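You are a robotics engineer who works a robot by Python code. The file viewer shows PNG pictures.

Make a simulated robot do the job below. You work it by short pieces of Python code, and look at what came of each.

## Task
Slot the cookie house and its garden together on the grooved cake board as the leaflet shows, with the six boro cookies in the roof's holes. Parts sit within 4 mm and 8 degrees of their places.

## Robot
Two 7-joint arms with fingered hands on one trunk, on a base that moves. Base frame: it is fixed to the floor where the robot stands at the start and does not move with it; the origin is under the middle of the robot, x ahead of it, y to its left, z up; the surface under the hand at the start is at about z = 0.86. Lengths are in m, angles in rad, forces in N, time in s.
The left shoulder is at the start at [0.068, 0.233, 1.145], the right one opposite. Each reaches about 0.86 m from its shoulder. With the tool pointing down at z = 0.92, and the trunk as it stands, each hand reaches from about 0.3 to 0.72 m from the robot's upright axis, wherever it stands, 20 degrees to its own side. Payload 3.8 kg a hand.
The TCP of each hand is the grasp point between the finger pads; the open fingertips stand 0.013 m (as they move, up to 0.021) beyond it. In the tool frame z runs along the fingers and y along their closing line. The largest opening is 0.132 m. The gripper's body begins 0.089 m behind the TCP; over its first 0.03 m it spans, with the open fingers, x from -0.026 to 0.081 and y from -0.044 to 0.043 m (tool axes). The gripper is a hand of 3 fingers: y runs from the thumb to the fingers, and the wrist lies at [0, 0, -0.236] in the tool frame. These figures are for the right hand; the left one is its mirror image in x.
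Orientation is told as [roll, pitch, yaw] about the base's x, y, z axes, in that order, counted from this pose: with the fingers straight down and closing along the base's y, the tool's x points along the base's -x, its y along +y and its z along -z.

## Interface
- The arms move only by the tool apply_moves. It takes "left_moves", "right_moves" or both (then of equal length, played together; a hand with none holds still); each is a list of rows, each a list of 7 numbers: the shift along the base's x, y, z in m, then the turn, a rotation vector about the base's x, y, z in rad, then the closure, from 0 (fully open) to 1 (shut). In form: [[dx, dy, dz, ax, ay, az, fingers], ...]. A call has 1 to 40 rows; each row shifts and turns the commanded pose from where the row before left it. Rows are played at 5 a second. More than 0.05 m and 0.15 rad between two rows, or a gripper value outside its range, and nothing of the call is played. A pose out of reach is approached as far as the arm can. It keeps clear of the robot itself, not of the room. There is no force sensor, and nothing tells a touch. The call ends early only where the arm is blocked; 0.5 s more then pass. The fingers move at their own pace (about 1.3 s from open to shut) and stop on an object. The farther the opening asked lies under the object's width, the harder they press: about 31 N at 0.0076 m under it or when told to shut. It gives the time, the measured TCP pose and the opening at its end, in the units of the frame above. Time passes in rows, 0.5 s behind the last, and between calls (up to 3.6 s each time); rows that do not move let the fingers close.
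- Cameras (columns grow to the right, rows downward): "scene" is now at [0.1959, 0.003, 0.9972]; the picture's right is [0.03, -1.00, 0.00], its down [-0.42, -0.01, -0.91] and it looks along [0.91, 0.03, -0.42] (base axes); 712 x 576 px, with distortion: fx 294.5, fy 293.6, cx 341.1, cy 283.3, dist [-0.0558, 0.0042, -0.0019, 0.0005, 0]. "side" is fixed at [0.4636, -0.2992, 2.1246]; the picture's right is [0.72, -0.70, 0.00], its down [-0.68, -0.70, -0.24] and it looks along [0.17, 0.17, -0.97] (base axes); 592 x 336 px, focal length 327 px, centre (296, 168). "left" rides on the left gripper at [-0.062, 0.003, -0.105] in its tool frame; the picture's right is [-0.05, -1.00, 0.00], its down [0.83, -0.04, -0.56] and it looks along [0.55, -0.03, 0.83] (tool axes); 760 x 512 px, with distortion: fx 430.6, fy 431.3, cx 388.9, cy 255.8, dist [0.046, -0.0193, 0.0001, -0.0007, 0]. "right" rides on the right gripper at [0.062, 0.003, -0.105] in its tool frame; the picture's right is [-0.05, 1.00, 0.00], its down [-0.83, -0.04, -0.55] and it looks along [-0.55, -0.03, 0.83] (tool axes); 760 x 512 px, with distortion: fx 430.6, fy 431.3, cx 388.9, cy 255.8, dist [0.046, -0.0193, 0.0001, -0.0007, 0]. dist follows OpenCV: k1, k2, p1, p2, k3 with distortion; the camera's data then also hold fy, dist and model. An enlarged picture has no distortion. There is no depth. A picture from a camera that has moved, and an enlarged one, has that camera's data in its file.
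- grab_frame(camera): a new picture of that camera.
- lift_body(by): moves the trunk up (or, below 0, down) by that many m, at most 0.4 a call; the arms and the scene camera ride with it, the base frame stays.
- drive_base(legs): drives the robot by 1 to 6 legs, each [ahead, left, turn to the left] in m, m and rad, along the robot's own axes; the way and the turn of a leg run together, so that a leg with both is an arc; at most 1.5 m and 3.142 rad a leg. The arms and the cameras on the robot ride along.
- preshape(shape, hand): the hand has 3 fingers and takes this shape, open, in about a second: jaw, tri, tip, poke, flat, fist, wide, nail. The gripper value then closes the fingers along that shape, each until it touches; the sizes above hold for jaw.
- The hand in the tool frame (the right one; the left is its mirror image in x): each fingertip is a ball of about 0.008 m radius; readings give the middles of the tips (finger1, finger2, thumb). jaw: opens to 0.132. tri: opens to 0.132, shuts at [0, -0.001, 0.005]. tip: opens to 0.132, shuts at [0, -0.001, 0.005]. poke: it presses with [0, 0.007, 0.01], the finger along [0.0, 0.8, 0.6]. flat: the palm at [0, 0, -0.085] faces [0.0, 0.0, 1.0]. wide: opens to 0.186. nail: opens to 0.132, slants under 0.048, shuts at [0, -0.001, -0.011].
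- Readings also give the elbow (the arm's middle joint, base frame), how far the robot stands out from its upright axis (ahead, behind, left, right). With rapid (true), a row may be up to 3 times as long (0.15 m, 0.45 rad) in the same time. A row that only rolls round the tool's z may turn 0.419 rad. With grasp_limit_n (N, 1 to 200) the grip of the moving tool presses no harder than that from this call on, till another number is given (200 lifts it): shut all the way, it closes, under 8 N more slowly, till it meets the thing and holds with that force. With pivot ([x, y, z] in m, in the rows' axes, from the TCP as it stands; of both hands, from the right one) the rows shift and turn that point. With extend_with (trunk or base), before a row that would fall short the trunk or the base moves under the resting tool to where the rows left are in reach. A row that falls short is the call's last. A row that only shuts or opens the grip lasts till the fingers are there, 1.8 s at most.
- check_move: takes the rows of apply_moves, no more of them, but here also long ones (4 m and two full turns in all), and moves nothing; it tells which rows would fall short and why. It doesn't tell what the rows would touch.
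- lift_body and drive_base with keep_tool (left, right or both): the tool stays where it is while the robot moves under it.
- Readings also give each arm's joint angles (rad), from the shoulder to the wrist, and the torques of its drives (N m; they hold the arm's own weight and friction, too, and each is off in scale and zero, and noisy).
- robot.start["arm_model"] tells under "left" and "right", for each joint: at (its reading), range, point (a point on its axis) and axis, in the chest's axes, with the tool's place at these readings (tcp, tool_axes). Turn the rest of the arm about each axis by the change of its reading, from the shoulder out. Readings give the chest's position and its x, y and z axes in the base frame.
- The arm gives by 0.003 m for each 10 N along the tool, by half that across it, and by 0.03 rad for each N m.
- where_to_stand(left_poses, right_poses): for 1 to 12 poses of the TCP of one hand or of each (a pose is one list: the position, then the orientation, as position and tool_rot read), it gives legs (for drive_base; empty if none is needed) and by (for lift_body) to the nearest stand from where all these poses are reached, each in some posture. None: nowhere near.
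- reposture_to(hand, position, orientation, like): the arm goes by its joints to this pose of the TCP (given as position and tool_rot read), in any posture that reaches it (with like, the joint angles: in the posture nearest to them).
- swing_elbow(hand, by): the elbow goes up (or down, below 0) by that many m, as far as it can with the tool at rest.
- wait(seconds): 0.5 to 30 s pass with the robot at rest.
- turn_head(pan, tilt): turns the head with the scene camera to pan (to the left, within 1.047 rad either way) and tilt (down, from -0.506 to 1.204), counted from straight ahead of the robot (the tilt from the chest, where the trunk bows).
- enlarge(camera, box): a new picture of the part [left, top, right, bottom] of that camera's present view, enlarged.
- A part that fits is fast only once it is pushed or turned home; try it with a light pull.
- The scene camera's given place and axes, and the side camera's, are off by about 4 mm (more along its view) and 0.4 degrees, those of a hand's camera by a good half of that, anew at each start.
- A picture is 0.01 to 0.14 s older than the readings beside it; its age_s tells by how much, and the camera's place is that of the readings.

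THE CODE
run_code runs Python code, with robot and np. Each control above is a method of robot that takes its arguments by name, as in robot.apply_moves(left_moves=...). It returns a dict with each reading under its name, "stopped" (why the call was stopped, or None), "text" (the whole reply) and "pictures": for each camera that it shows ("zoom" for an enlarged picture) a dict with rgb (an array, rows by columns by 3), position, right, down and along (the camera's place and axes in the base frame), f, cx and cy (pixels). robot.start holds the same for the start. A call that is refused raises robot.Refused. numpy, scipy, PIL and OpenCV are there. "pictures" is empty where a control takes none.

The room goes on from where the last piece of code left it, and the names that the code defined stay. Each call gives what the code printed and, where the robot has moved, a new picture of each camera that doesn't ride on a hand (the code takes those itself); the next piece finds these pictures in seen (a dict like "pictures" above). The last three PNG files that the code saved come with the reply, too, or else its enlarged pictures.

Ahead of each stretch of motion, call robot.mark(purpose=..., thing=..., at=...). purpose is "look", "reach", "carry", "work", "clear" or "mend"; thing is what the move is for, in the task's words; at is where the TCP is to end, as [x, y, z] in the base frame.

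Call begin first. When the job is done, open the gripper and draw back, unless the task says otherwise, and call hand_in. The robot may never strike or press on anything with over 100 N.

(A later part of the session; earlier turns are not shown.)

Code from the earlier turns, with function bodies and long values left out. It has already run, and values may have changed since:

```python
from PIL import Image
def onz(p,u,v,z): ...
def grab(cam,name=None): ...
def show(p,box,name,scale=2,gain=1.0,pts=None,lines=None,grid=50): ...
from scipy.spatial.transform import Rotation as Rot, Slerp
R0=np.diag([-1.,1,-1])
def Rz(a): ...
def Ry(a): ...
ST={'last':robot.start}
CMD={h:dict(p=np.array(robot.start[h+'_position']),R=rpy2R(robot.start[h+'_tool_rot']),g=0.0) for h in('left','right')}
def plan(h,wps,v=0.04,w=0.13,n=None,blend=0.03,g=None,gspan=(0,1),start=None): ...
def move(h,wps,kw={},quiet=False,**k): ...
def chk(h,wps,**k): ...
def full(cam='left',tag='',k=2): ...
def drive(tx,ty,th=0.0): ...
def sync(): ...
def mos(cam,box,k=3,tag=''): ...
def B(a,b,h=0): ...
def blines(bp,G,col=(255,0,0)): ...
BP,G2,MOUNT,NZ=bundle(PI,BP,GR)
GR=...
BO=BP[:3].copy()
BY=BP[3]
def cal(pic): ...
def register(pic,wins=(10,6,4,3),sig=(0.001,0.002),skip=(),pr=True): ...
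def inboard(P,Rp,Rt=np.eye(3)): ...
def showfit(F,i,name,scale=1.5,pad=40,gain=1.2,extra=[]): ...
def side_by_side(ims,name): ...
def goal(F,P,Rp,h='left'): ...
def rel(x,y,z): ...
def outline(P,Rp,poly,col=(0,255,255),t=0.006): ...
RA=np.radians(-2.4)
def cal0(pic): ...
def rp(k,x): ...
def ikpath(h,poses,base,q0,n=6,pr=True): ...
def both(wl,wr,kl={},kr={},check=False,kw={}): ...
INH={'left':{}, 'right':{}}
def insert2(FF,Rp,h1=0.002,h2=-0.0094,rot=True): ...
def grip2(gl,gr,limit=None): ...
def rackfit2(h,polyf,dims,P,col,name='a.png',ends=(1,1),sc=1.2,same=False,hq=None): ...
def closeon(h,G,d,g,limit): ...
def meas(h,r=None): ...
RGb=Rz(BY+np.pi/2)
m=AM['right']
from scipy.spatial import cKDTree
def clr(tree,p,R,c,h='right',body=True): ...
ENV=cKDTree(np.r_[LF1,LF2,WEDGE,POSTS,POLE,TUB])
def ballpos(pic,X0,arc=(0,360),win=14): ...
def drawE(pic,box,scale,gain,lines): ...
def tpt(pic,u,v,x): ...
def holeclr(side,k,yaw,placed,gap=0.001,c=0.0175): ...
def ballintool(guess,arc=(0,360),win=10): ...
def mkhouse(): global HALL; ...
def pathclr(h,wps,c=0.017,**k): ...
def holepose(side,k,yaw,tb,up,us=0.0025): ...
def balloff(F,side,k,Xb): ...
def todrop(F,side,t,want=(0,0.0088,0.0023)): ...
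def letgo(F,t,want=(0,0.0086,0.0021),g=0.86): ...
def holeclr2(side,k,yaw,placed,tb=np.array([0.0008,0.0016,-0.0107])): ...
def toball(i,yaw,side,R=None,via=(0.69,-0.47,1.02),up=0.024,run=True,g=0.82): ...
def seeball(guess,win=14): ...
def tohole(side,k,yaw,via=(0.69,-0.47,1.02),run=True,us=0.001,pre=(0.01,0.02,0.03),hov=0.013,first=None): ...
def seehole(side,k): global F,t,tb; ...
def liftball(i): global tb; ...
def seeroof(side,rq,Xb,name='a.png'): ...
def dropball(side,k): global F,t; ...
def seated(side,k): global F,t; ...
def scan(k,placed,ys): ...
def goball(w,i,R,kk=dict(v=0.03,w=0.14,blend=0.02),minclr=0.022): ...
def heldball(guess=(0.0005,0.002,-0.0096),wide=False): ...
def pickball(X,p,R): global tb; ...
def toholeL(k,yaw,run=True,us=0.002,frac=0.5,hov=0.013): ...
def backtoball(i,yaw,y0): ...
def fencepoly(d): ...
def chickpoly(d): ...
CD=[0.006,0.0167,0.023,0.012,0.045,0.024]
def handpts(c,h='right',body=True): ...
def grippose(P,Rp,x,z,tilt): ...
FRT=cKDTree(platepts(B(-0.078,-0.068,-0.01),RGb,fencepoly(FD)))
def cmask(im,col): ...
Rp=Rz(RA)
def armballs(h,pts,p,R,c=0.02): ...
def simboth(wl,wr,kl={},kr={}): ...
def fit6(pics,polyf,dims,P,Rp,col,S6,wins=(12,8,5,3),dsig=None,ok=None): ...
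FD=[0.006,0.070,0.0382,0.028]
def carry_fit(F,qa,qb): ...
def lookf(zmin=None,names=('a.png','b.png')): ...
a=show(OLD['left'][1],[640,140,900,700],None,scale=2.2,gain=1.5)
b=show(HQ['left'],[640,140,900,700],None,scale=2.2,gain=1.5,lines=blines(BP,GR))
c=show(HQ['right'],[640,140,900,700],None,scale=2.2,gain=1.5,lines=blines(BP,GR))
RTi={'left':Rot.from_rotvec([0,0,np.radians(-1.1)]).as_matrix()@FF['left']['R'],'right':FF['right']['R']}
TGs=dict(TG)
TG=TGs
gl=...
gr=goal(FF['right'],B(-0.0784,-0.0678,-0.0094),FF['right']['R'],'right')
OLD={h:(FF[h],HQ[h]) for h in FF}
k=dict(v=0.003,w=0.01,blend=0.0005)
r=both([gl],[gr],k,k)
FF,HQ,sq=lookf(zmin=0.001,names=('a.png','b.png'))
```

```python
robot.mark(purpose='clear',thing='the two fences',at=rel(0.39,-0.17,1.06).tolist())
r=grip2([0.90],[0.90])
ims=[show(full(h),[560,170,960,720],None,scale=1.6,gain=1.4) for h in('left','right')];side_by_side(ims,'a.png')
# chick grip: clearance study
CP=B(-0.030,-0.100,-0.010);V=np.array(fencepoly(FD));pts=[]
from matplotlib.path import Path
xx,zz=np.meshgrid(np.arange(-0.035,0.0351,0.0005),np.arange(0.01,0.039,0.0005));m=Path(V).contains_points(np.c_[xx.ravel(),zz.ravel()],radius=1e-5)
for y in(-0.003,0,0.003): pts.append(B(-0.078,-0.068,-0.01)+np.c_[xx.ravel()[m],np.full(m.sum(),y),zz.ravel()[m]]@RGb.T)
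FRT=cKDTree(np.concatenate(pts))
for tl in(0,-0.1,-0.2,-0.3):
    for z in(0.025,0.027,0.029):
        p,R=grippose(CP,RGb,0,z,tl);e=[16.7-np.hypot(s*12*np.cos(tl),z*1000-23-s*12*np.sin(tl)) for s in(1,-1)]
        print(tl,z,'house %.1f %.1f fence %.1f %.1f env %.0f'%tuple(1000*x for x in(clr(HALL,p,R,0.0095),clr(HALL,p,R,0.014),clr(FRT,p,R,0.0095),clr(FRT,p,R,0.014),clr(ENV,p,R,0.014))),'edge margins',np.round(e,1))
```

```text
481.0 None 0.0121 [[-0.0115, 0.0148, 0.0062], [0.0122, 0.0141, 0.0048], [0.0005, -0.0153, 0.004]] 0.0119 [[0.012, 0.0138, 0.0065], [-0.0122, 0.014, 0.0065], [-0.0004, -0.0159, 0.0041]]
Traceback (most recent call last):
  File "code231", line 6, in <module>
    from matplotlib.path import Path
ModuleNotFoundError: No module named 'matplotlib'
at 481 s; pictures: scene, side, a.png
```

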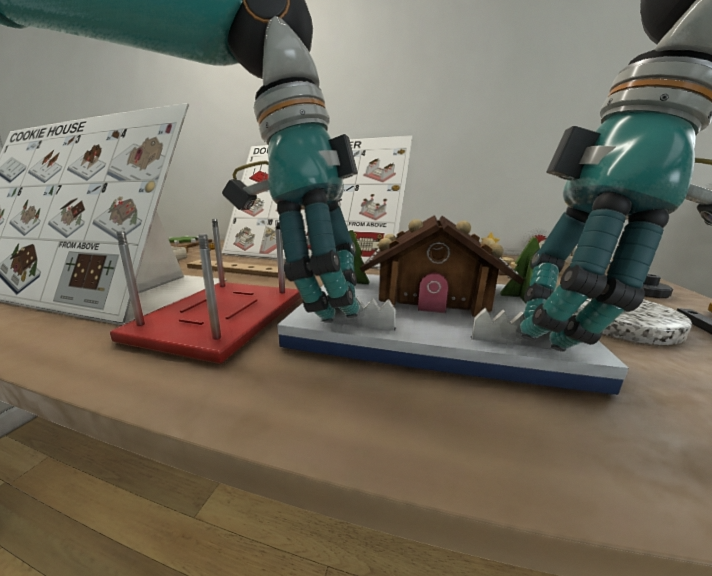

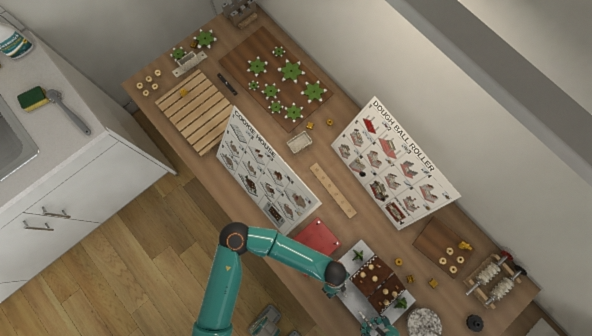

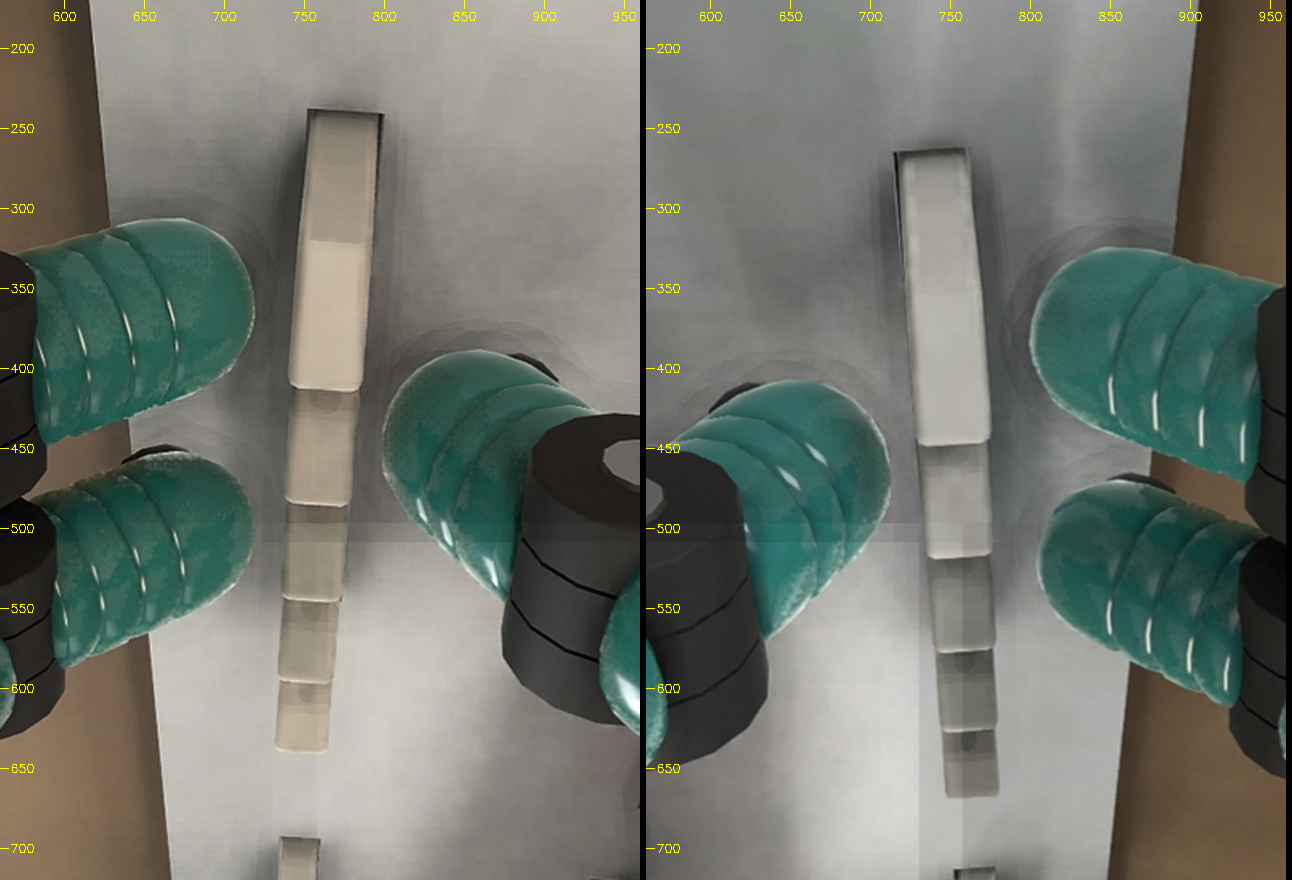

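```python
CP=B(-0.030,-0.100,-0.010);V=np.array(fencepoly(FD));pts=[]
xx,zz=np.meshgrid(np.arange(-0.035,0.0351,0.0005),np.arange(0.01,0.039,0.0005));m=(zz<=np.interp(xx,V[2:][::-1,0],V[2:][::-1,1])+1e-5).ravel()
for b_ in(-0.068,0.068):
  for y in(-0.003,0,0.003): pts.append(B(-0.078,b_,-0.01)+np.c_[xx.ravel()[m],np.full(m.sum(),y),zz.ravel()[m]]@RGb.T)
FRT=cKDTree(np.concatenate(pts))
for tl in(0,-0.1,-0.2,-0.3):
    for z in(0.025,0.027,0.029):
        p,R=grippose(CP,RGb,0,z,tl);e=[16.7-np.hypot(s*12*np.cos(tl),z*1000-23-s*12*np.sin(tl)) for s in(1,-1)]
        print(tl,z,'house %.1f %.1f fence %.1f %.1f env %.0f'%tuple(1000*x for x in(clr(HALL,p,R,0.0095),clr(HALL,p,R,0.014),clr(FRT,p,R,0.0095),clr(FRT,p,R,0.014),clr(ENV,p,R,0.014))),'edge margins',np.round(e,1))
```

```text
0 0.025 house 10.9 10.9 fence 8.0 4.6 env 84 edge margins [4.5 4.5]
0 0.027 house 10.9 10.9 fence 8.9 5.5 env 84 edge margins [4.1 4.1]
0 0.029 house 11.1 11.1 fence 10.0 6.2 env 84 edge margins [3.3 3.3]
-0.1 0.025 house 13.5 13.6 fence 8.4 5.1 env 79 edge margins [4.3 4.7]
-0.1 0.027 house 13.2 13.5 fence 9.4 6.0 env 79 edge margins [3.7 4.4]
-0.1 0.029 house 12.1 13.3 fence 10.6 6.9 env 79 edge margins [2.8 3.8]
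-0.2 0.025 house 14.2 13.6 fence 8.3 4.9 env 75 edge margins [4.1 4.9]
-0.2 0.027 house 13.0 14.5 fence 9.4 5.8 env 75 edge margins [3.3 4.8]
-0.2 0.029 house 11.8 14.1 fence 10.5 6.8 env 75 edge margins [2.3 4.4]
-0.3 0.025 house 14.1 13.4 fence 8.3 4.8 env 72 edge margins [4.  5.1]
-0.3 0.027 house 12.9 14.2 fence 9.5 5.7 env 73 edge margins [3.  5.2]
-0.3 0.029 house 11.7 13.8 fence 10.6 6.8 env 73 edge margins [1.8 5. ]
at 481 s; pictures: none, as the robot has not moved
```

```python
pl0,pr0=CMD['left']['p'],CMD['right']['p'];RC=Rz(RA)@Ry(-0.1)@R0
wl=[(pl0+[0,0,0.05],None),(pl0+[-0.03,0.0,0.115],Rz(-0.3)@CMD['left']['R']),(rel(0.34,0.28,1.08),Rz(0.6)@R0)]
wr=[(pr0+[0,0,0.05],None),(pr0+[-0.03,0.0,0.11],Rz(-0.4)@CMD['right']['R']),(rel(0.375,-0.08,1.06),RC)]
kl=dict(v=0.025,blend=0.015);kr=dict(v=0.025,blend=0.015,g=0.85,gspan=(0.4,1))
simboth(wl,wr,kl,kr);pathclr('left',wl,c=0.015,**kl);pathclr('right',wr,c=0.015,**kr)
print(np.array(plan('right',wr,**kr)[0])[:5].round(4));r=both(wl,wr,kl,kr,check=True)
```

```text
17 arm-arm [118 118 118 118 118 124 139 158 170 178 188 200 214 230 243 247 246] margins {'left': np.float64(0.25187066842086003), 'right': np.float64(0.25759492450774424)} env {'left': np.float64(0.033573699133546075), 'right': np.float64(0.1171806666742287)} elbows [array([ 0.2 , -0.05,  1.25]), array([ 0.38, -0.94,  1.23])]
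16 rows; hand clr 0.033 arm clr 0.132 margin 0.25 [ 2.04  1.7  -1.14  2.23 -1.03  1.75  0.08] [ 0.202 -0.05   1.247]
  house/balls [  8  16  30  47  67  87 107 126 146 166 188 209 232 254 271 277]
17 rows; hand clr 0.117 arm clr 0.123 margin 0.26 [ 2.04  0.99 -1.05  2.11  1.89 -1.75  0.1 ] [ 0.377 -0.941  1.234]
  house/balls [  4  13  26  41  60  78  89  96 103 109 113 117 120 123 127 130 131]
[[ 0.      0.      0.0059 -0.     -0.      0.      0.9   ]
 [ 0.      0.      0.0178  0.      0.      0.      0.9   ]
 [-0.0012  0.      0.0231  0.      0.      0.      0.9   ]
 [-0.0071  0.      0.0197  0.      0.     -0.11    0.9   ]
 [-0.0093  0.      0.0185  0.     -0.     -0.1233  0.9   ]]
17 every row is in reach
left fingertips at the last pose, as now bent (base frame): [[0.371, -0.272, 1.076], [0.352, -0.287, 1.077], [0.378, -0.304, 1.078]]
right fingertips at the last pose, as now bent (base frame): [[0.394, -0.636, 1.052], [0.418, -0.637, 1.054], [0.404, -0.667, 1.055]]
at 481 s; pictures: scene, side
```

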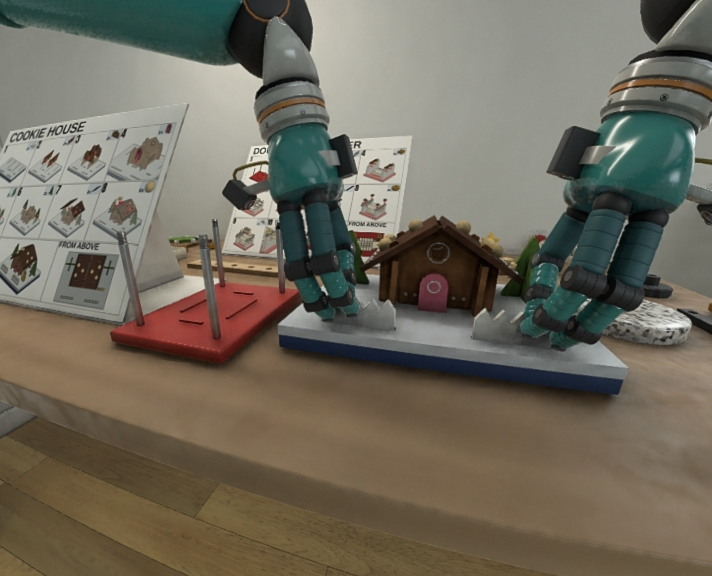

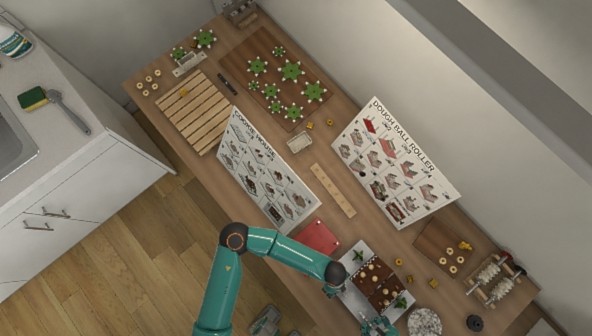

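```python
wl=[(pl0+[0,0,0.05],None),(pl0+[-0.03,0.0,0.115],Rz(-0.3)@CMD['left']['R']),(rel(0.32,0.35,1.08),Rz(0.8)@R0)]
simboth(wl,wr,kl,kr);r=both(wl,wr,kl,kr,check=True)
if 'every row is in reach' in r['text']:
    r=both(wl,wr,kl,kr)
    sq=register(mos('scene',[268,205,636,400],5),sig=(0.002,0.002));ims=[];FIN={}
    for h in TG:
        sq['zmin']=BO[2]+0.001
        F=fit6([sq],fencepoly,FD,B(*TG[h],-0.01),RGb,'white',[0.001,0.0002,0.002,0.02,0.02,0.002],wins=(8,6,4,3));FIN[h]=F;print(h,inboard(F['P'],F['R'],Rz(np.pi/2)));ims.append(showfit(F,0,None,1.5))
    side_by_side(ims,'b.png');show(sq,[0,0,1950,1000],'a.png',scale=0.85,grid=0)
```

```text
19 arm-arm [118 118 118 118 118 123 139 159 175 187 199 212 227 244 262 282 302 309 309] margins {'left': np.float64(0.2303602042801398), 'right': np.float64(0.2550389226983678)} env {'left': np.float64(0.03355599258635919), 'right': np.float64(0.1171806666742287)} elbows [array([ 0.13, -0.03,  1.24]), array([ 0.38, -0.94,  1.23])]
19 every row is in reach
left fingertips at the last pose, as now bent (base frame): [[0.347, -0.203, 1.075], [0.331, -0.221, 1.076], [0.36, -0.233, 1.077]]
right fingertips at the last pose, as now bent (base frame): [[0.394, -0.636, 1.052], [0.418, -0.637, 1.054], [0.404, -0.667, 1.055]]
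t 485.2 stopped None base [0.0294, -0.5719, 0.006]
left [ 0.3487 -0.2225  1.0803] [-0.005, -0.007, 0.797] w 0.0127 err mm [ 1.4 -2.5  0.3] rot [ 0.002 -0.008 -0.003] elbow [0.1283, -0.0322, 1.2448] q [2.054, 1.96, -1.213, 2.231, -1.045, 1.772, 0.021]
right [ 0.405  -0.6519  1.0601] [0.008, -0.093, -0.047] w 0.0183 err mm [ 0.1 -2.3  0.1] rot [ 0.008  0.007 -0.004] elbow [0.3755, -0.9457, 1.2385] q [2.058, 0.997, -1.073, 2.115, 1.895, -1.721, 0.105]
reg scene [ 0.6 -1.   1.9 -0.8  0.9  2.4] 138 0.68
fit n [200] med [0.2] x mm [ 0.34 -2.86 -0.15] deg [-1.36 -0.12 -0.  ] dims [ 6.  70.  38.2 28. ]
left (array([-75.14,  68.34, -10.15]), array([ 0.12, -1.36, -0.  ]))
fit n [237] med [0.23] x mm [-0.21 -1.75 -0.02] deg [-0.16 -0.2   0.02] dims [ 6.  70.  38.2 28. ]
right (array([-76.25, -68.21, -10.02]), array([ 0.2 , -0.16,  0.02]))
at 485 s; pictures: scene, side, b.png, a.png
```

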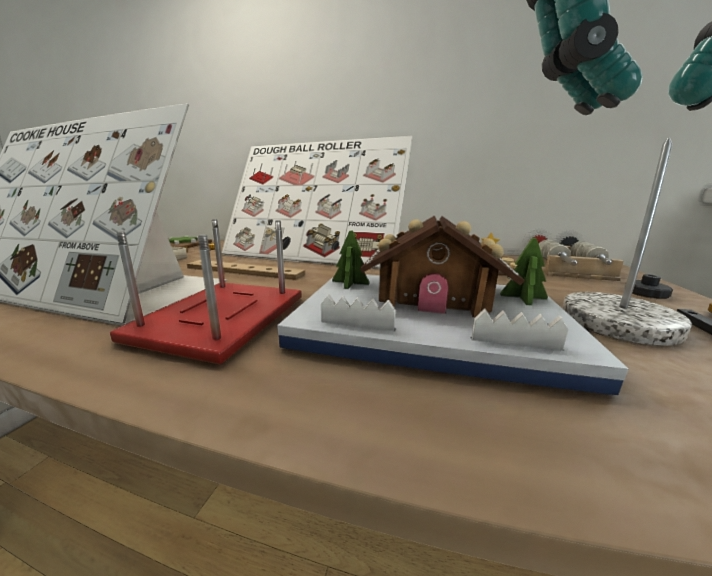

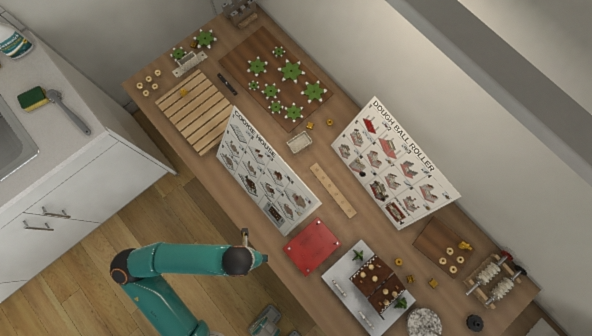

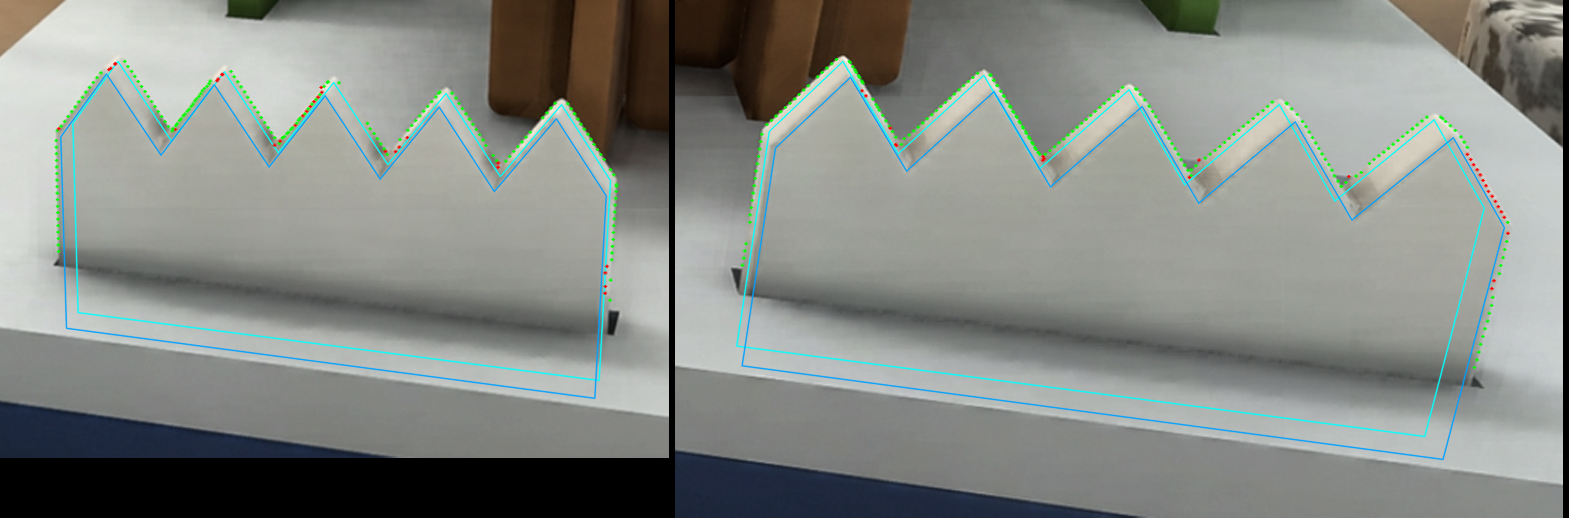

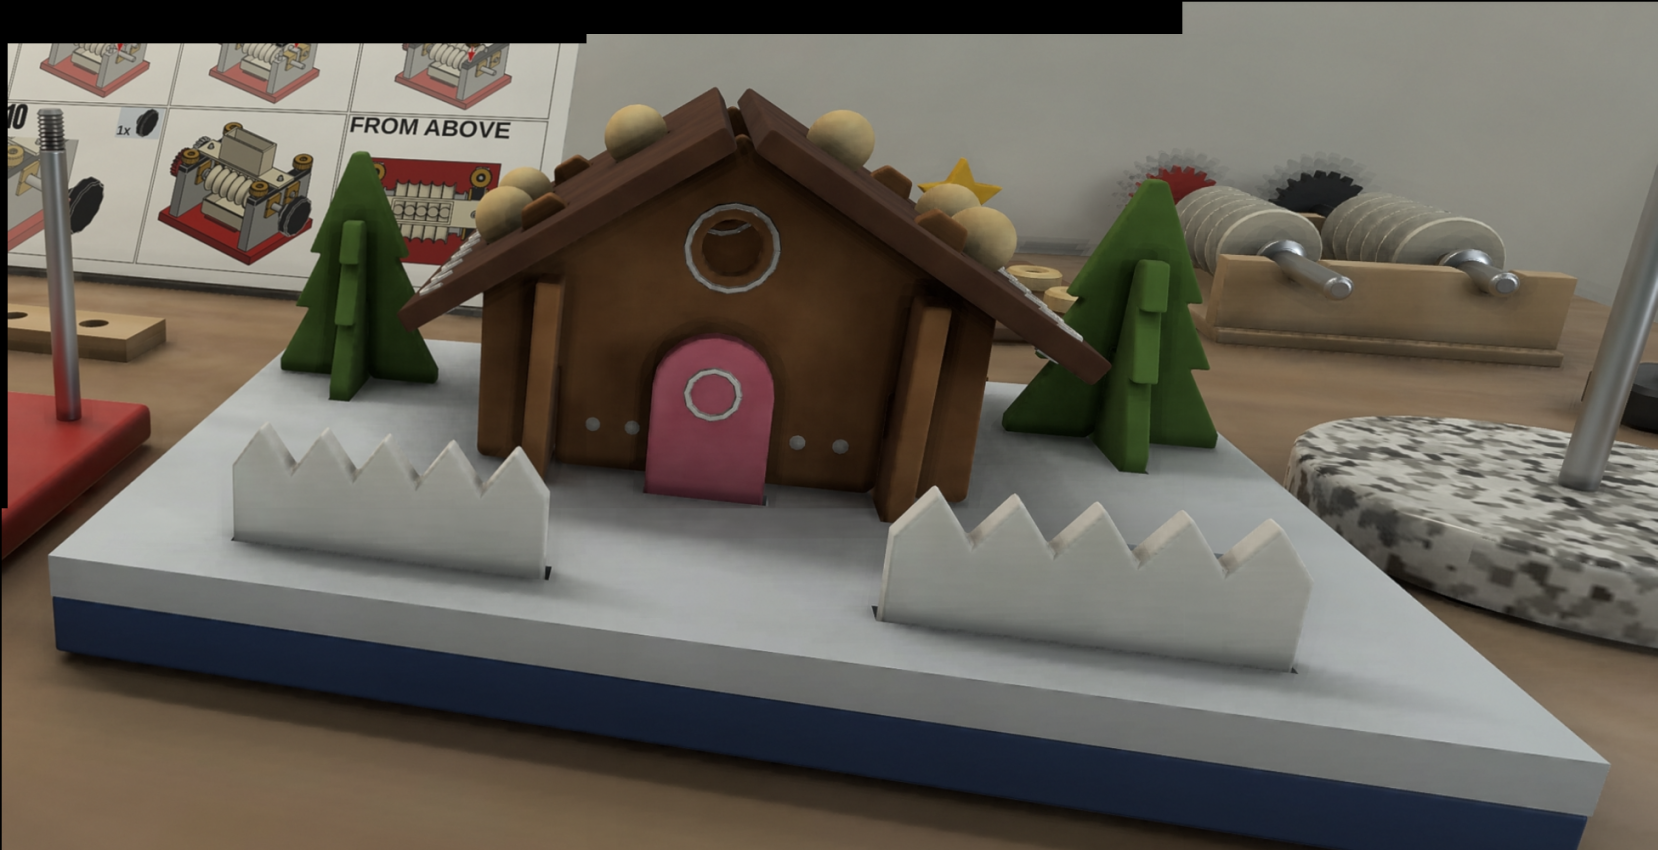

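```python
sd=grab('side'); sd['cam']='side'; sd=cal(sd)
for z in(0.9,1.1,1.2): print(z,onz(sd,20,45,z),onz(sd,0,140,z))
CPr=rp(7,0.571);pc,Rc=grippose(CPr,Rz(RA),0,0.026,-0.1);print(pc)
for base in[(0.10,0.25,0),(0.10,0.28,0)]:
    ikpath('right',[(pc+[0,0,0.1],Rc),(pc,Rc)],base,ST['last']['right_joint angles'])
pb,Rb_=grippose(CP,RGb,0,0.026,-0.1)
for base in[(0.06,-0.45,0),(0.06,-0.5,0),(0.06,-0.55,0)]:
    ikpath('right',[(pb+[0,0,0.1],Rb_),(pb,Rb_)],base,ST['last']['right_joint angles'],n=10)
z=mos('side',[0,0,140,200],3);Image.fromarray(z['rgb']).save('a.png')
```

```text
0.9 [0.2128 1.1198 0.9   ] [-0.0776  0.81    0.9   ]
1.1 [0.2537 0.8885 1.1   ] [0.0107 0.6293 1.1   ]
1.2 [0.2742 0.7728 1.2   ] [0.0549 0.5389 1.2   ]
[0.5706 0.4652 0.8995]
  err 0.0000 q [ 2.23 -0.   -1.27  0.79  1.65 -1.64 -0.26] margin 0.37 elbow [0.433 0.191 1.203] wrist [0.547 0.466 1.235]
  err 0.0000 q [ 2.06 -0.03 -1.34  0.86  1.54 -1.51 -0.21] margin 0.37 elbow [0.443 0.186 1.146] wrist [0.547 0.466 1.135]
  err 0.0000 q [ 2.19  0.13 -1.27  1.    1.65 -1.64 -0.19] margin 0.37 elbow [0.454 0.184 1.205] wrist [0.547 0.466 1.235]
  err 0.0000 q [ 2.03  0.09 -1.35  1.05  1.53 -1.51 -0.14] margin 0.49 elbow [0.463 0.18  1.147] wrist [0.547 0.466 1.135]
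  err 0.0000 q [ 1.64  1.31 -0.89  1.9   1.8  -1.72 -2.07] margin 0.29 elbow [ 0.34  -0.926  1.168] wrist [ 0.52  -0.7    1.244]
  err 0.0000 q [ 1.44  1.28 -0.94  1.96  1.62 -1.55 -2.08] margin 0.45 elbow [ 0.335 -0.934  1.123] wrist [ 0.52  -0.7    1.144]
  err 0.0000 q [ 1.7   1.19 -0.92  1.9   1.78 -1.73 -1.95] margin 0.28 elbow [ 0.371 -0.947  1.165] wrist [ 0.52  -0.7    1.244]
  err 0.0000 q [ 1.51  1.16 -0.98  1.96  1.59 -1.57 -1.96] margin 0.43 elbow [ 0.365 -0.954  1.116] wrist [ 0.52  -0.7    1.144]
  err 0.0000 q [ 1.76  1.06 -0.96  1.87  1.75 -1.73 -1.85] margin 0.28 elbow [ 0.398 -0.961  1.165] wrist [ 0.52  -0.7    1.244]
  err 0.0000 q [ 1.58  1.03 -1.03  1.93  1.57 -1.58 -1.85] margin 0.42 elbow [ 0.393 -0.969  1.112] wrist [ 0.52  -0.7    1.144]
at 485 s; pictures: a.png
```

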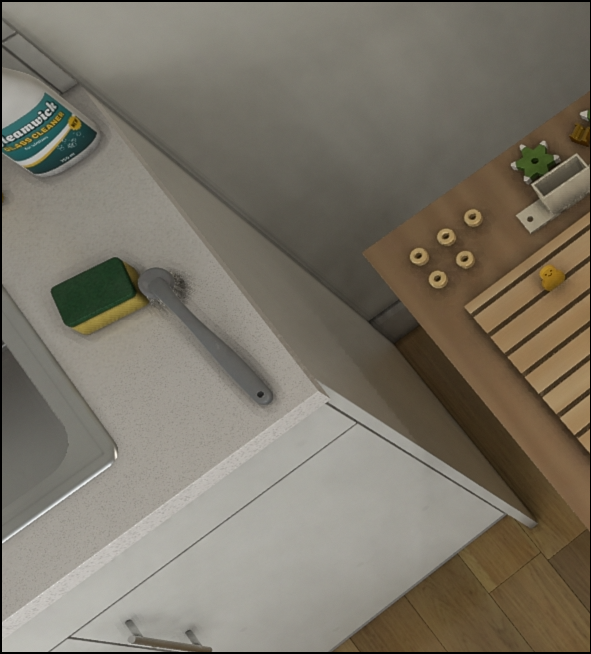

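```python
robot.mark(purpose='reach',thing='chick',at=pc.tolist())
r=drive(0.10,0.27,0.0);sync()
s=cal(mos('scene',[190,235,290,335],6));F=fit6([s],chickpoly,CD,CPr,Rz(RA),'yellow',[0.003,0.001,0.0005,0.02,0.01,0.005],wins=(20,14,10,6,4));showfit(F,0,'a.png',2,pad=80);print(F['P'])
wr=[(pc+[-0.01,-0.02,0.11],Rc),(pc+[0,0,0.05],Rc)];kr=dict(v=0.035)
simboth(None,wr,{},kr);chk('right',wr,**kr)
```

```text
t 493.0 stopped None base [0.1075, 0.2688, -0.014]
left [0.4306 0.6176 1.0816] [-0.005, -0.005, 0.787] w 0.0127 err mm [-1.8  3.3  1.6] rot [-0.    -0.007  0.007] elbow [0.2095, 0.8104, 1.2412] q [2.053, 1.958, -1.213, 2.232, -1.045, 1.772, 0.024]
right [0.4808 0.1888 1.0594] [0.011, -0.094, -0.058] w 0.0183 err mm [-0.5  5.2 -0.6] rot [0.011 0.005 0.005] elbow [0.4476, -0.1059, 1.2391] q [2.058, 0.997, -1.073, 2.114, 1.894, -1.721, 0.103]
fit n [130] med [0.45] x mm [-1.31  0.14  1.84] deg [0.1  0.12 0.65] dims [ 6.  16.7 23.  12.  45.  24. ]
[0.5697 0.4654 0.8708]
12 arm-arm [300 285 263 233 205 179 154 130 109  99  98  98] margins {'left': np.float64(0.22390867724612962), 'right': np.float64(0.27924224841297307)} env {'left': np.float64(0.4251210931476564), 'right': np.float64(0.08464605852006818)} elbows [array([0.21, 0.81, 1.24]), array([0.46, 0.18, 1.18])]
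12 every row is in reach
right fingertips at the last pose, as now bent (base frame): [[0.561, 0.485, 0.943], [0.585, 0.484, 0.945], [0.571, 0.448, 0.946]]
at 493 s; pictures: scene, side, a.png
```

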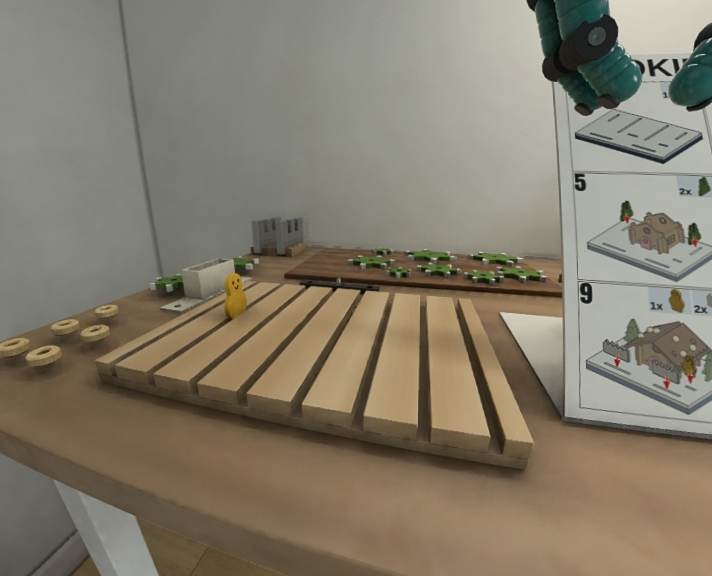

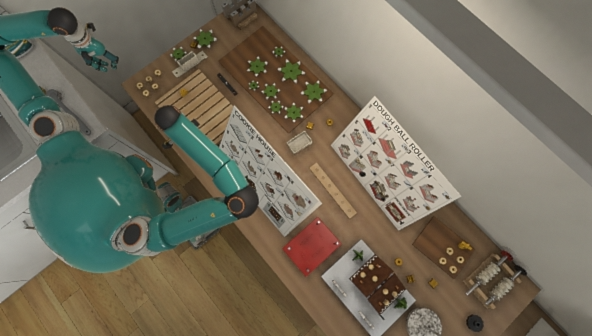

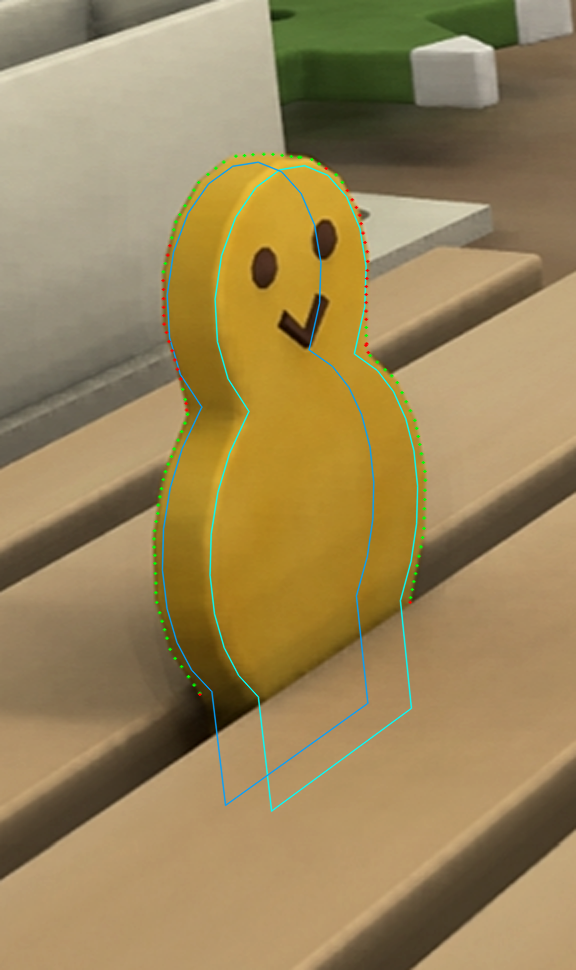

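```python
r=move('right',wr,**kr)
hq=cal0(full('right'))
F=rackfit2('right',chickpoly,CD,CPr,'yellow',name='a.png',hq=hq,sc=2);FC=F
Image.fromarray(hq['rgb']).resize((1100,743)).save('b.png')
```

```text
t 495.8 stopped None base [0.1075, 0.2689, -0.014]
right [0.5718 0.4669 0.9494] [0.007, -0.094, -0.041] w 0.0183 err mm [ 1.2  1.7 -0.1] rot [0.007 0.006 0.002] elbow [0.4612, 0.1815, 1.1797] q [2.136, 0.07, -1.323, 1.0, 1.62, -1.553, -0.159]
right part [0.5712 0.4678 0.869 ] ends [ 1.4 -1.4] TCP in part [-0.3 -1.  80.2]
at 496 s; pictures: scene, side, a.png, b.png
```

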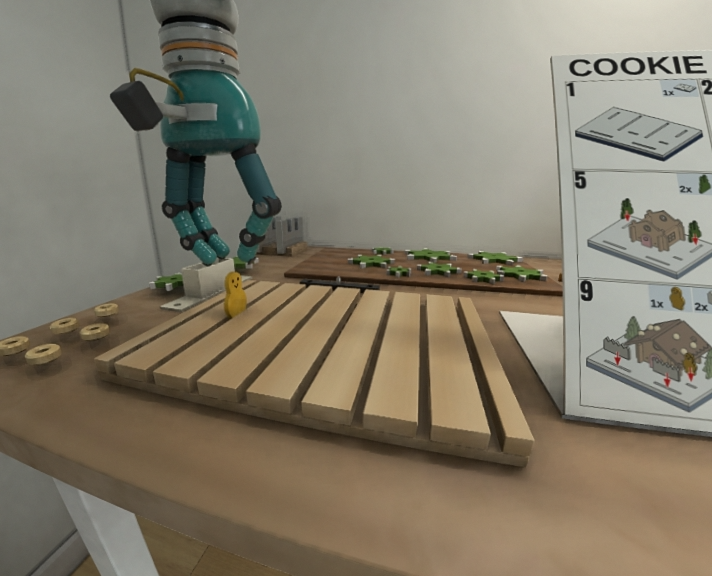

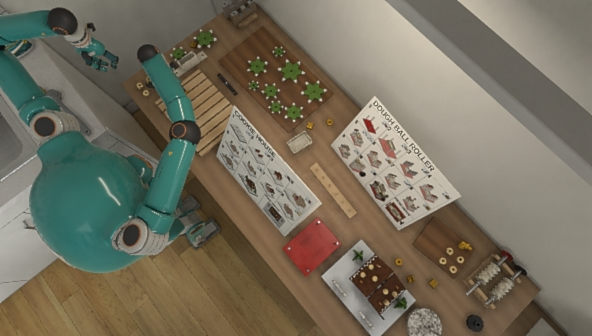

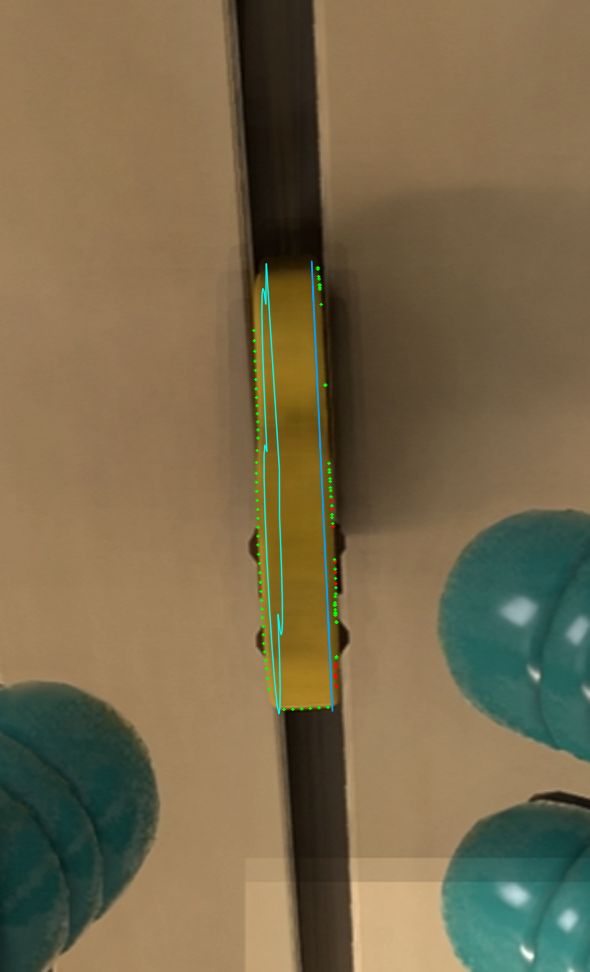

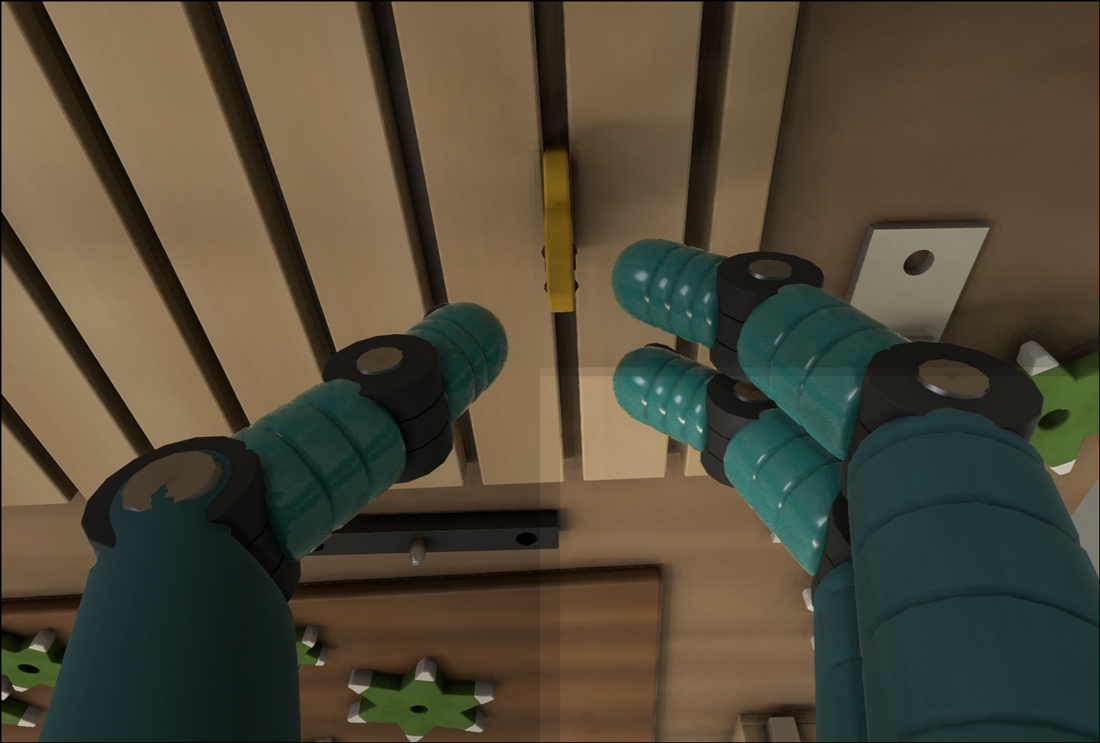

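```python
p,R=meas('right');tgt=np.array([-0.00045,-0.0005,0.0305]);d=Rp@(tgt-Rp.T@(p-FC['P']));print(d)
r=move('right',[(CMD['right']['p']+d,None)],v=0.018,g=0.88)
hq=cal0(full('right'));p,R=meas('right');tips=[p+R@np.array(t) for t in ST['last']['right_fingertips']]
F=rackfit2('right',chickpoly,CD,FC['P'],'yellow',name=None,hq=hq);FC2=F
show(hq,[560,220,960,700],'a.png',scale=2.2,gain=1.4,lines=outline(F['P'],Rp,chickpoly(CD)),pts=tips,grid=50)
print([(Rp.T@(t-F['P'])*1000).round(1) for t in tips])
s=cal(mos('scene',[190,235,290,335],6));show(s,[0,0,s['rgb'].shape[1],s['rgb'].shape[0]],'c.png',scale=1,lines=outline(F['P'],Rp,chickpoly(CD)),pts=tips,grid=0)
```

```text
[-0.0001  0.0005 -0.0497]
t 497.2 stopped None base [0.1075, 0.2689, -0.014]
right [0.572  0.4673 0.9   ] [0.007, -0.095, -0.042] w 0.0168 err mm [1.5 1.6 0.3] rot [0.007 0.005 0.001] elbow [0.4636, 0.1806, 1.1493] q [2.053, 0.047, -1.361, 1.016, 1.557, -1.491, -0.141]
right part [0.5729 0.467  0.869 ] ends [ 2.7 -2.7] TCP in part [-2.2 -0.8 30.9]
[array([-13.4,  15.5,  25.7]), array([ 9.9, 16. , 26.8]), array([ -1.9, -16.8,  26.5])]
at 497 s; pictures: scene, side, a.png, c.png
```

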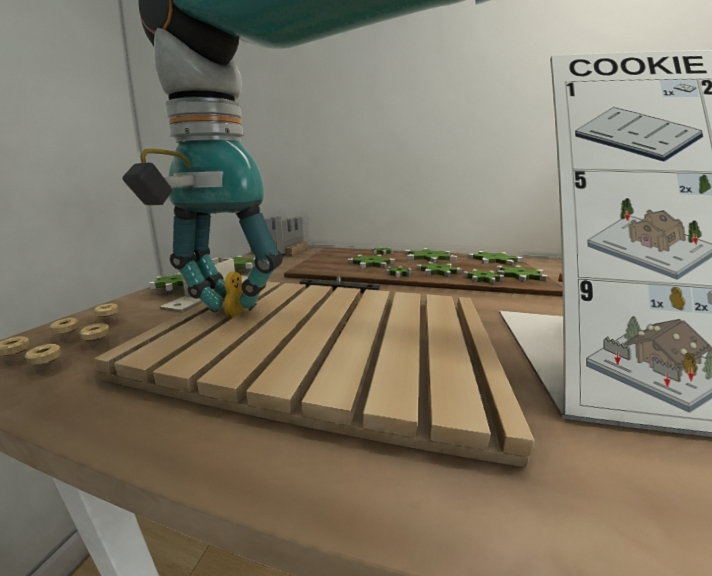

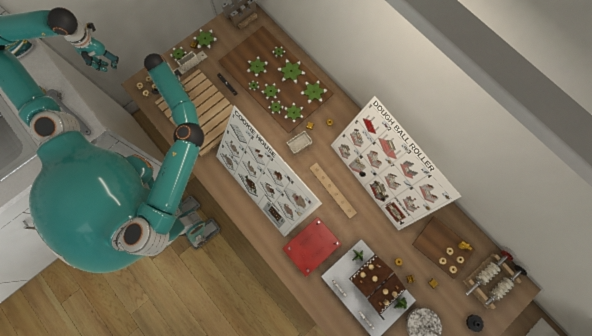

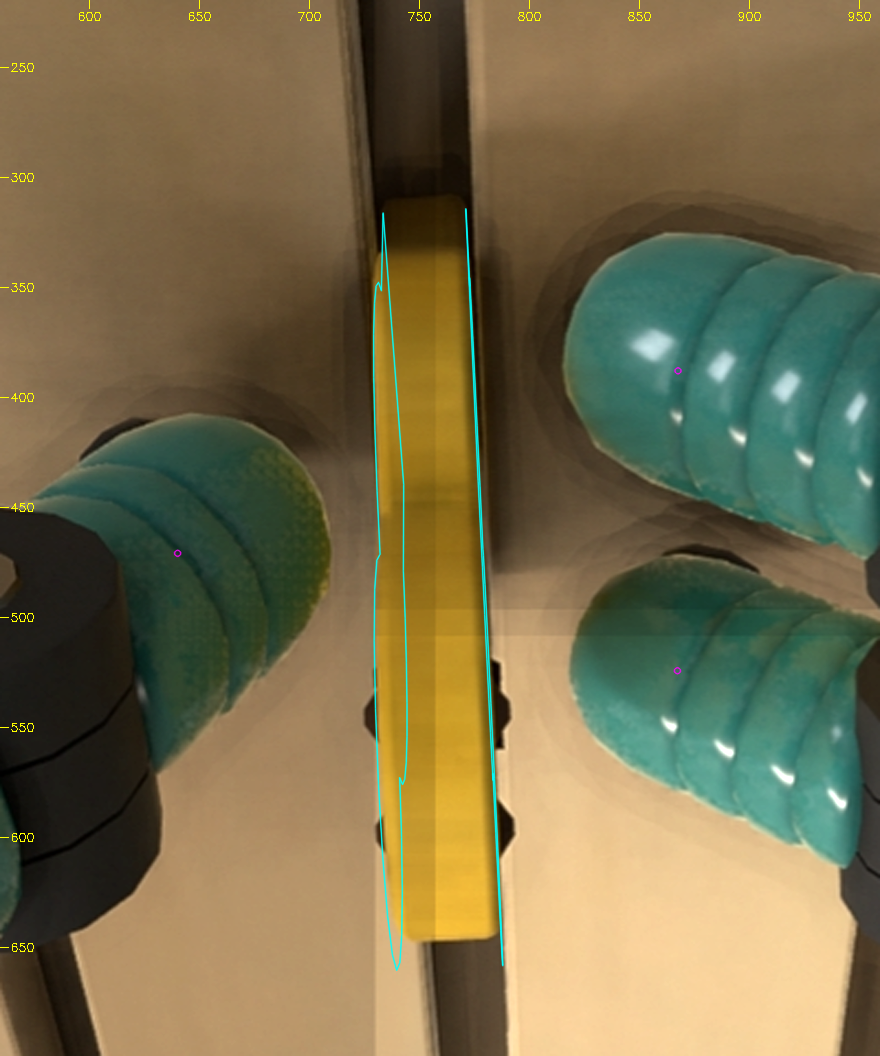

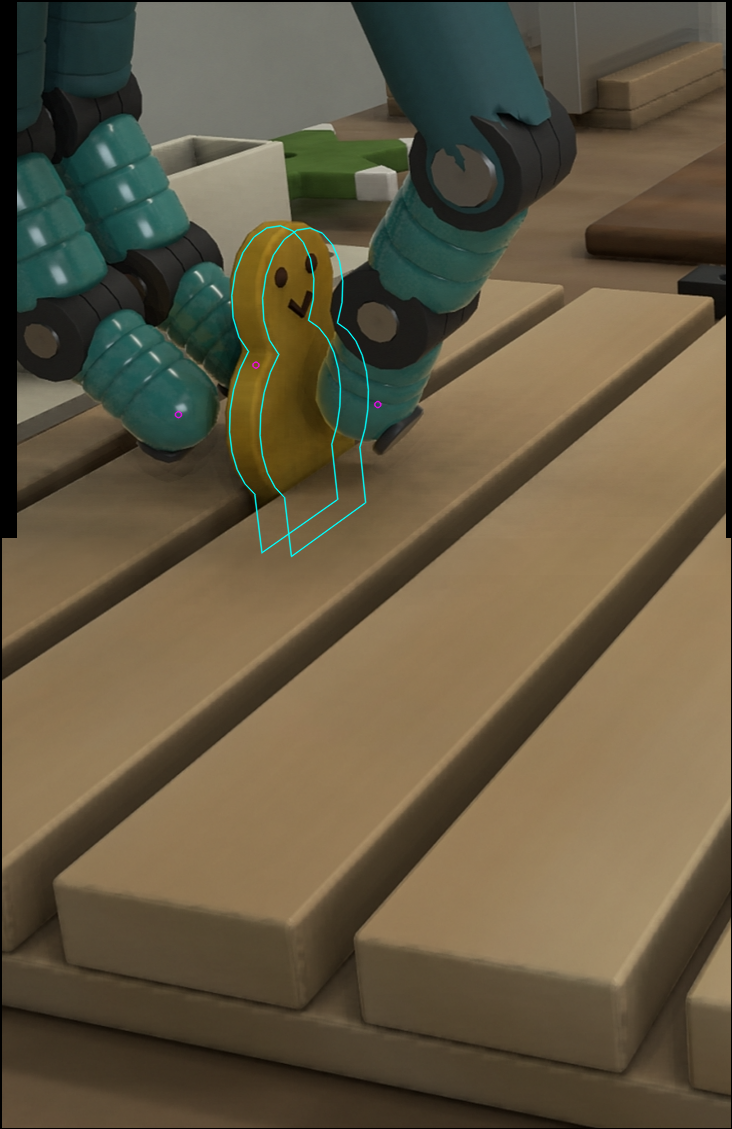

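```python
G=dict(P=FC2['P']+Rp@[-0.0012,0,0],R=Rp)
r=closeon('right',G,Rp@np.array([0.0005,-0.0008,0]),0.98,12)
hq=cal0(full('right'))
show(hq,[560,220,960,700],'a.png',scale=2.0,gain=1.4,lines=outline(G['P'],Rp,chickpoly(CD)),grid=50);print(INH['right'])
p0,R0r=CMD['right']['p'],CMD['right']['R']
RRc=Rz(BY+np.pi/2-RA-0.014)@R0r
wr=[(p0+[0,0,0.05],None),(np.array([0.53,0.38,1.02]),Rz(0.5)@R0r),(rel(0.385,-0.13,1.06),RRc)];kr=dict(v=0.035,blend=0.02)
simboth(None,wr,{},kr);r=chk('right',wr,**kr);print(np.array(plan('right',wr,**kr)[0])[:4].round(4))
```

```text
t 498.7 stopped None base [0.1075, 0.2689, -0.014]
right [0.5726 0.4662 0.8994] [0.006, -0.095, -0.041] w 0.0057 err mm [ 1.7  1.3 -0.3] rot [0.006 0.005 0.001] elbow [0.4636, 0.1806, 1.1493] q [2.051, 0.049, -1.361, 1.014, 1.557, -1.491, -0.143]
[[0.0117, 0.0092, 0.0042], [-0.0123, 0.0088, 0.0035], [-0.0002, -0.0081, 0.0026]]
{'t': array([0.0029, 0.0017, 0.0303]), 'R': array([[-0.9954,  0.0006, -0.0953],
       [-0.0002,  1.    ,  0.0084],
       [ 0.0953,  0.0084, -0.9954]])}
16 arm-arm [ 94 100 103 116 130 146 162 188 217 248 280 313 336 357 360 360] margins {'left': np.float64(0.22392194432447088), 'right': np.float64(0.20310635912911734)} env {'left': np.float64(0.4251210931476564), 'right': np.float64(0.050110150208206236)} elbows [array([0.21, 0.81, 1.24]), array([ 0.42, -0.16,  1.19])]
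16 every row is in reach
right fingertips at the last pose, as now bent (base frame): [[0.482, 0.124, 1.055], [0.483, 0.148, 1.058], [0.501, 0.135, 1.057]]
[[-0.      0.      0.0083 -0.      0.      0.      0.98  ]
 [-0.0001 -0.0002  0.0247  0.      0.      0.      0.98  ]
 [-0.005  -0.0104  0.0253  0.      0.      0.061   0.98  ]
 [-0.01   -0.0207  0.0175 -0.      0.      0.1233  0.98  ]]
at 499 s; pictures: scene, side, a.png
```

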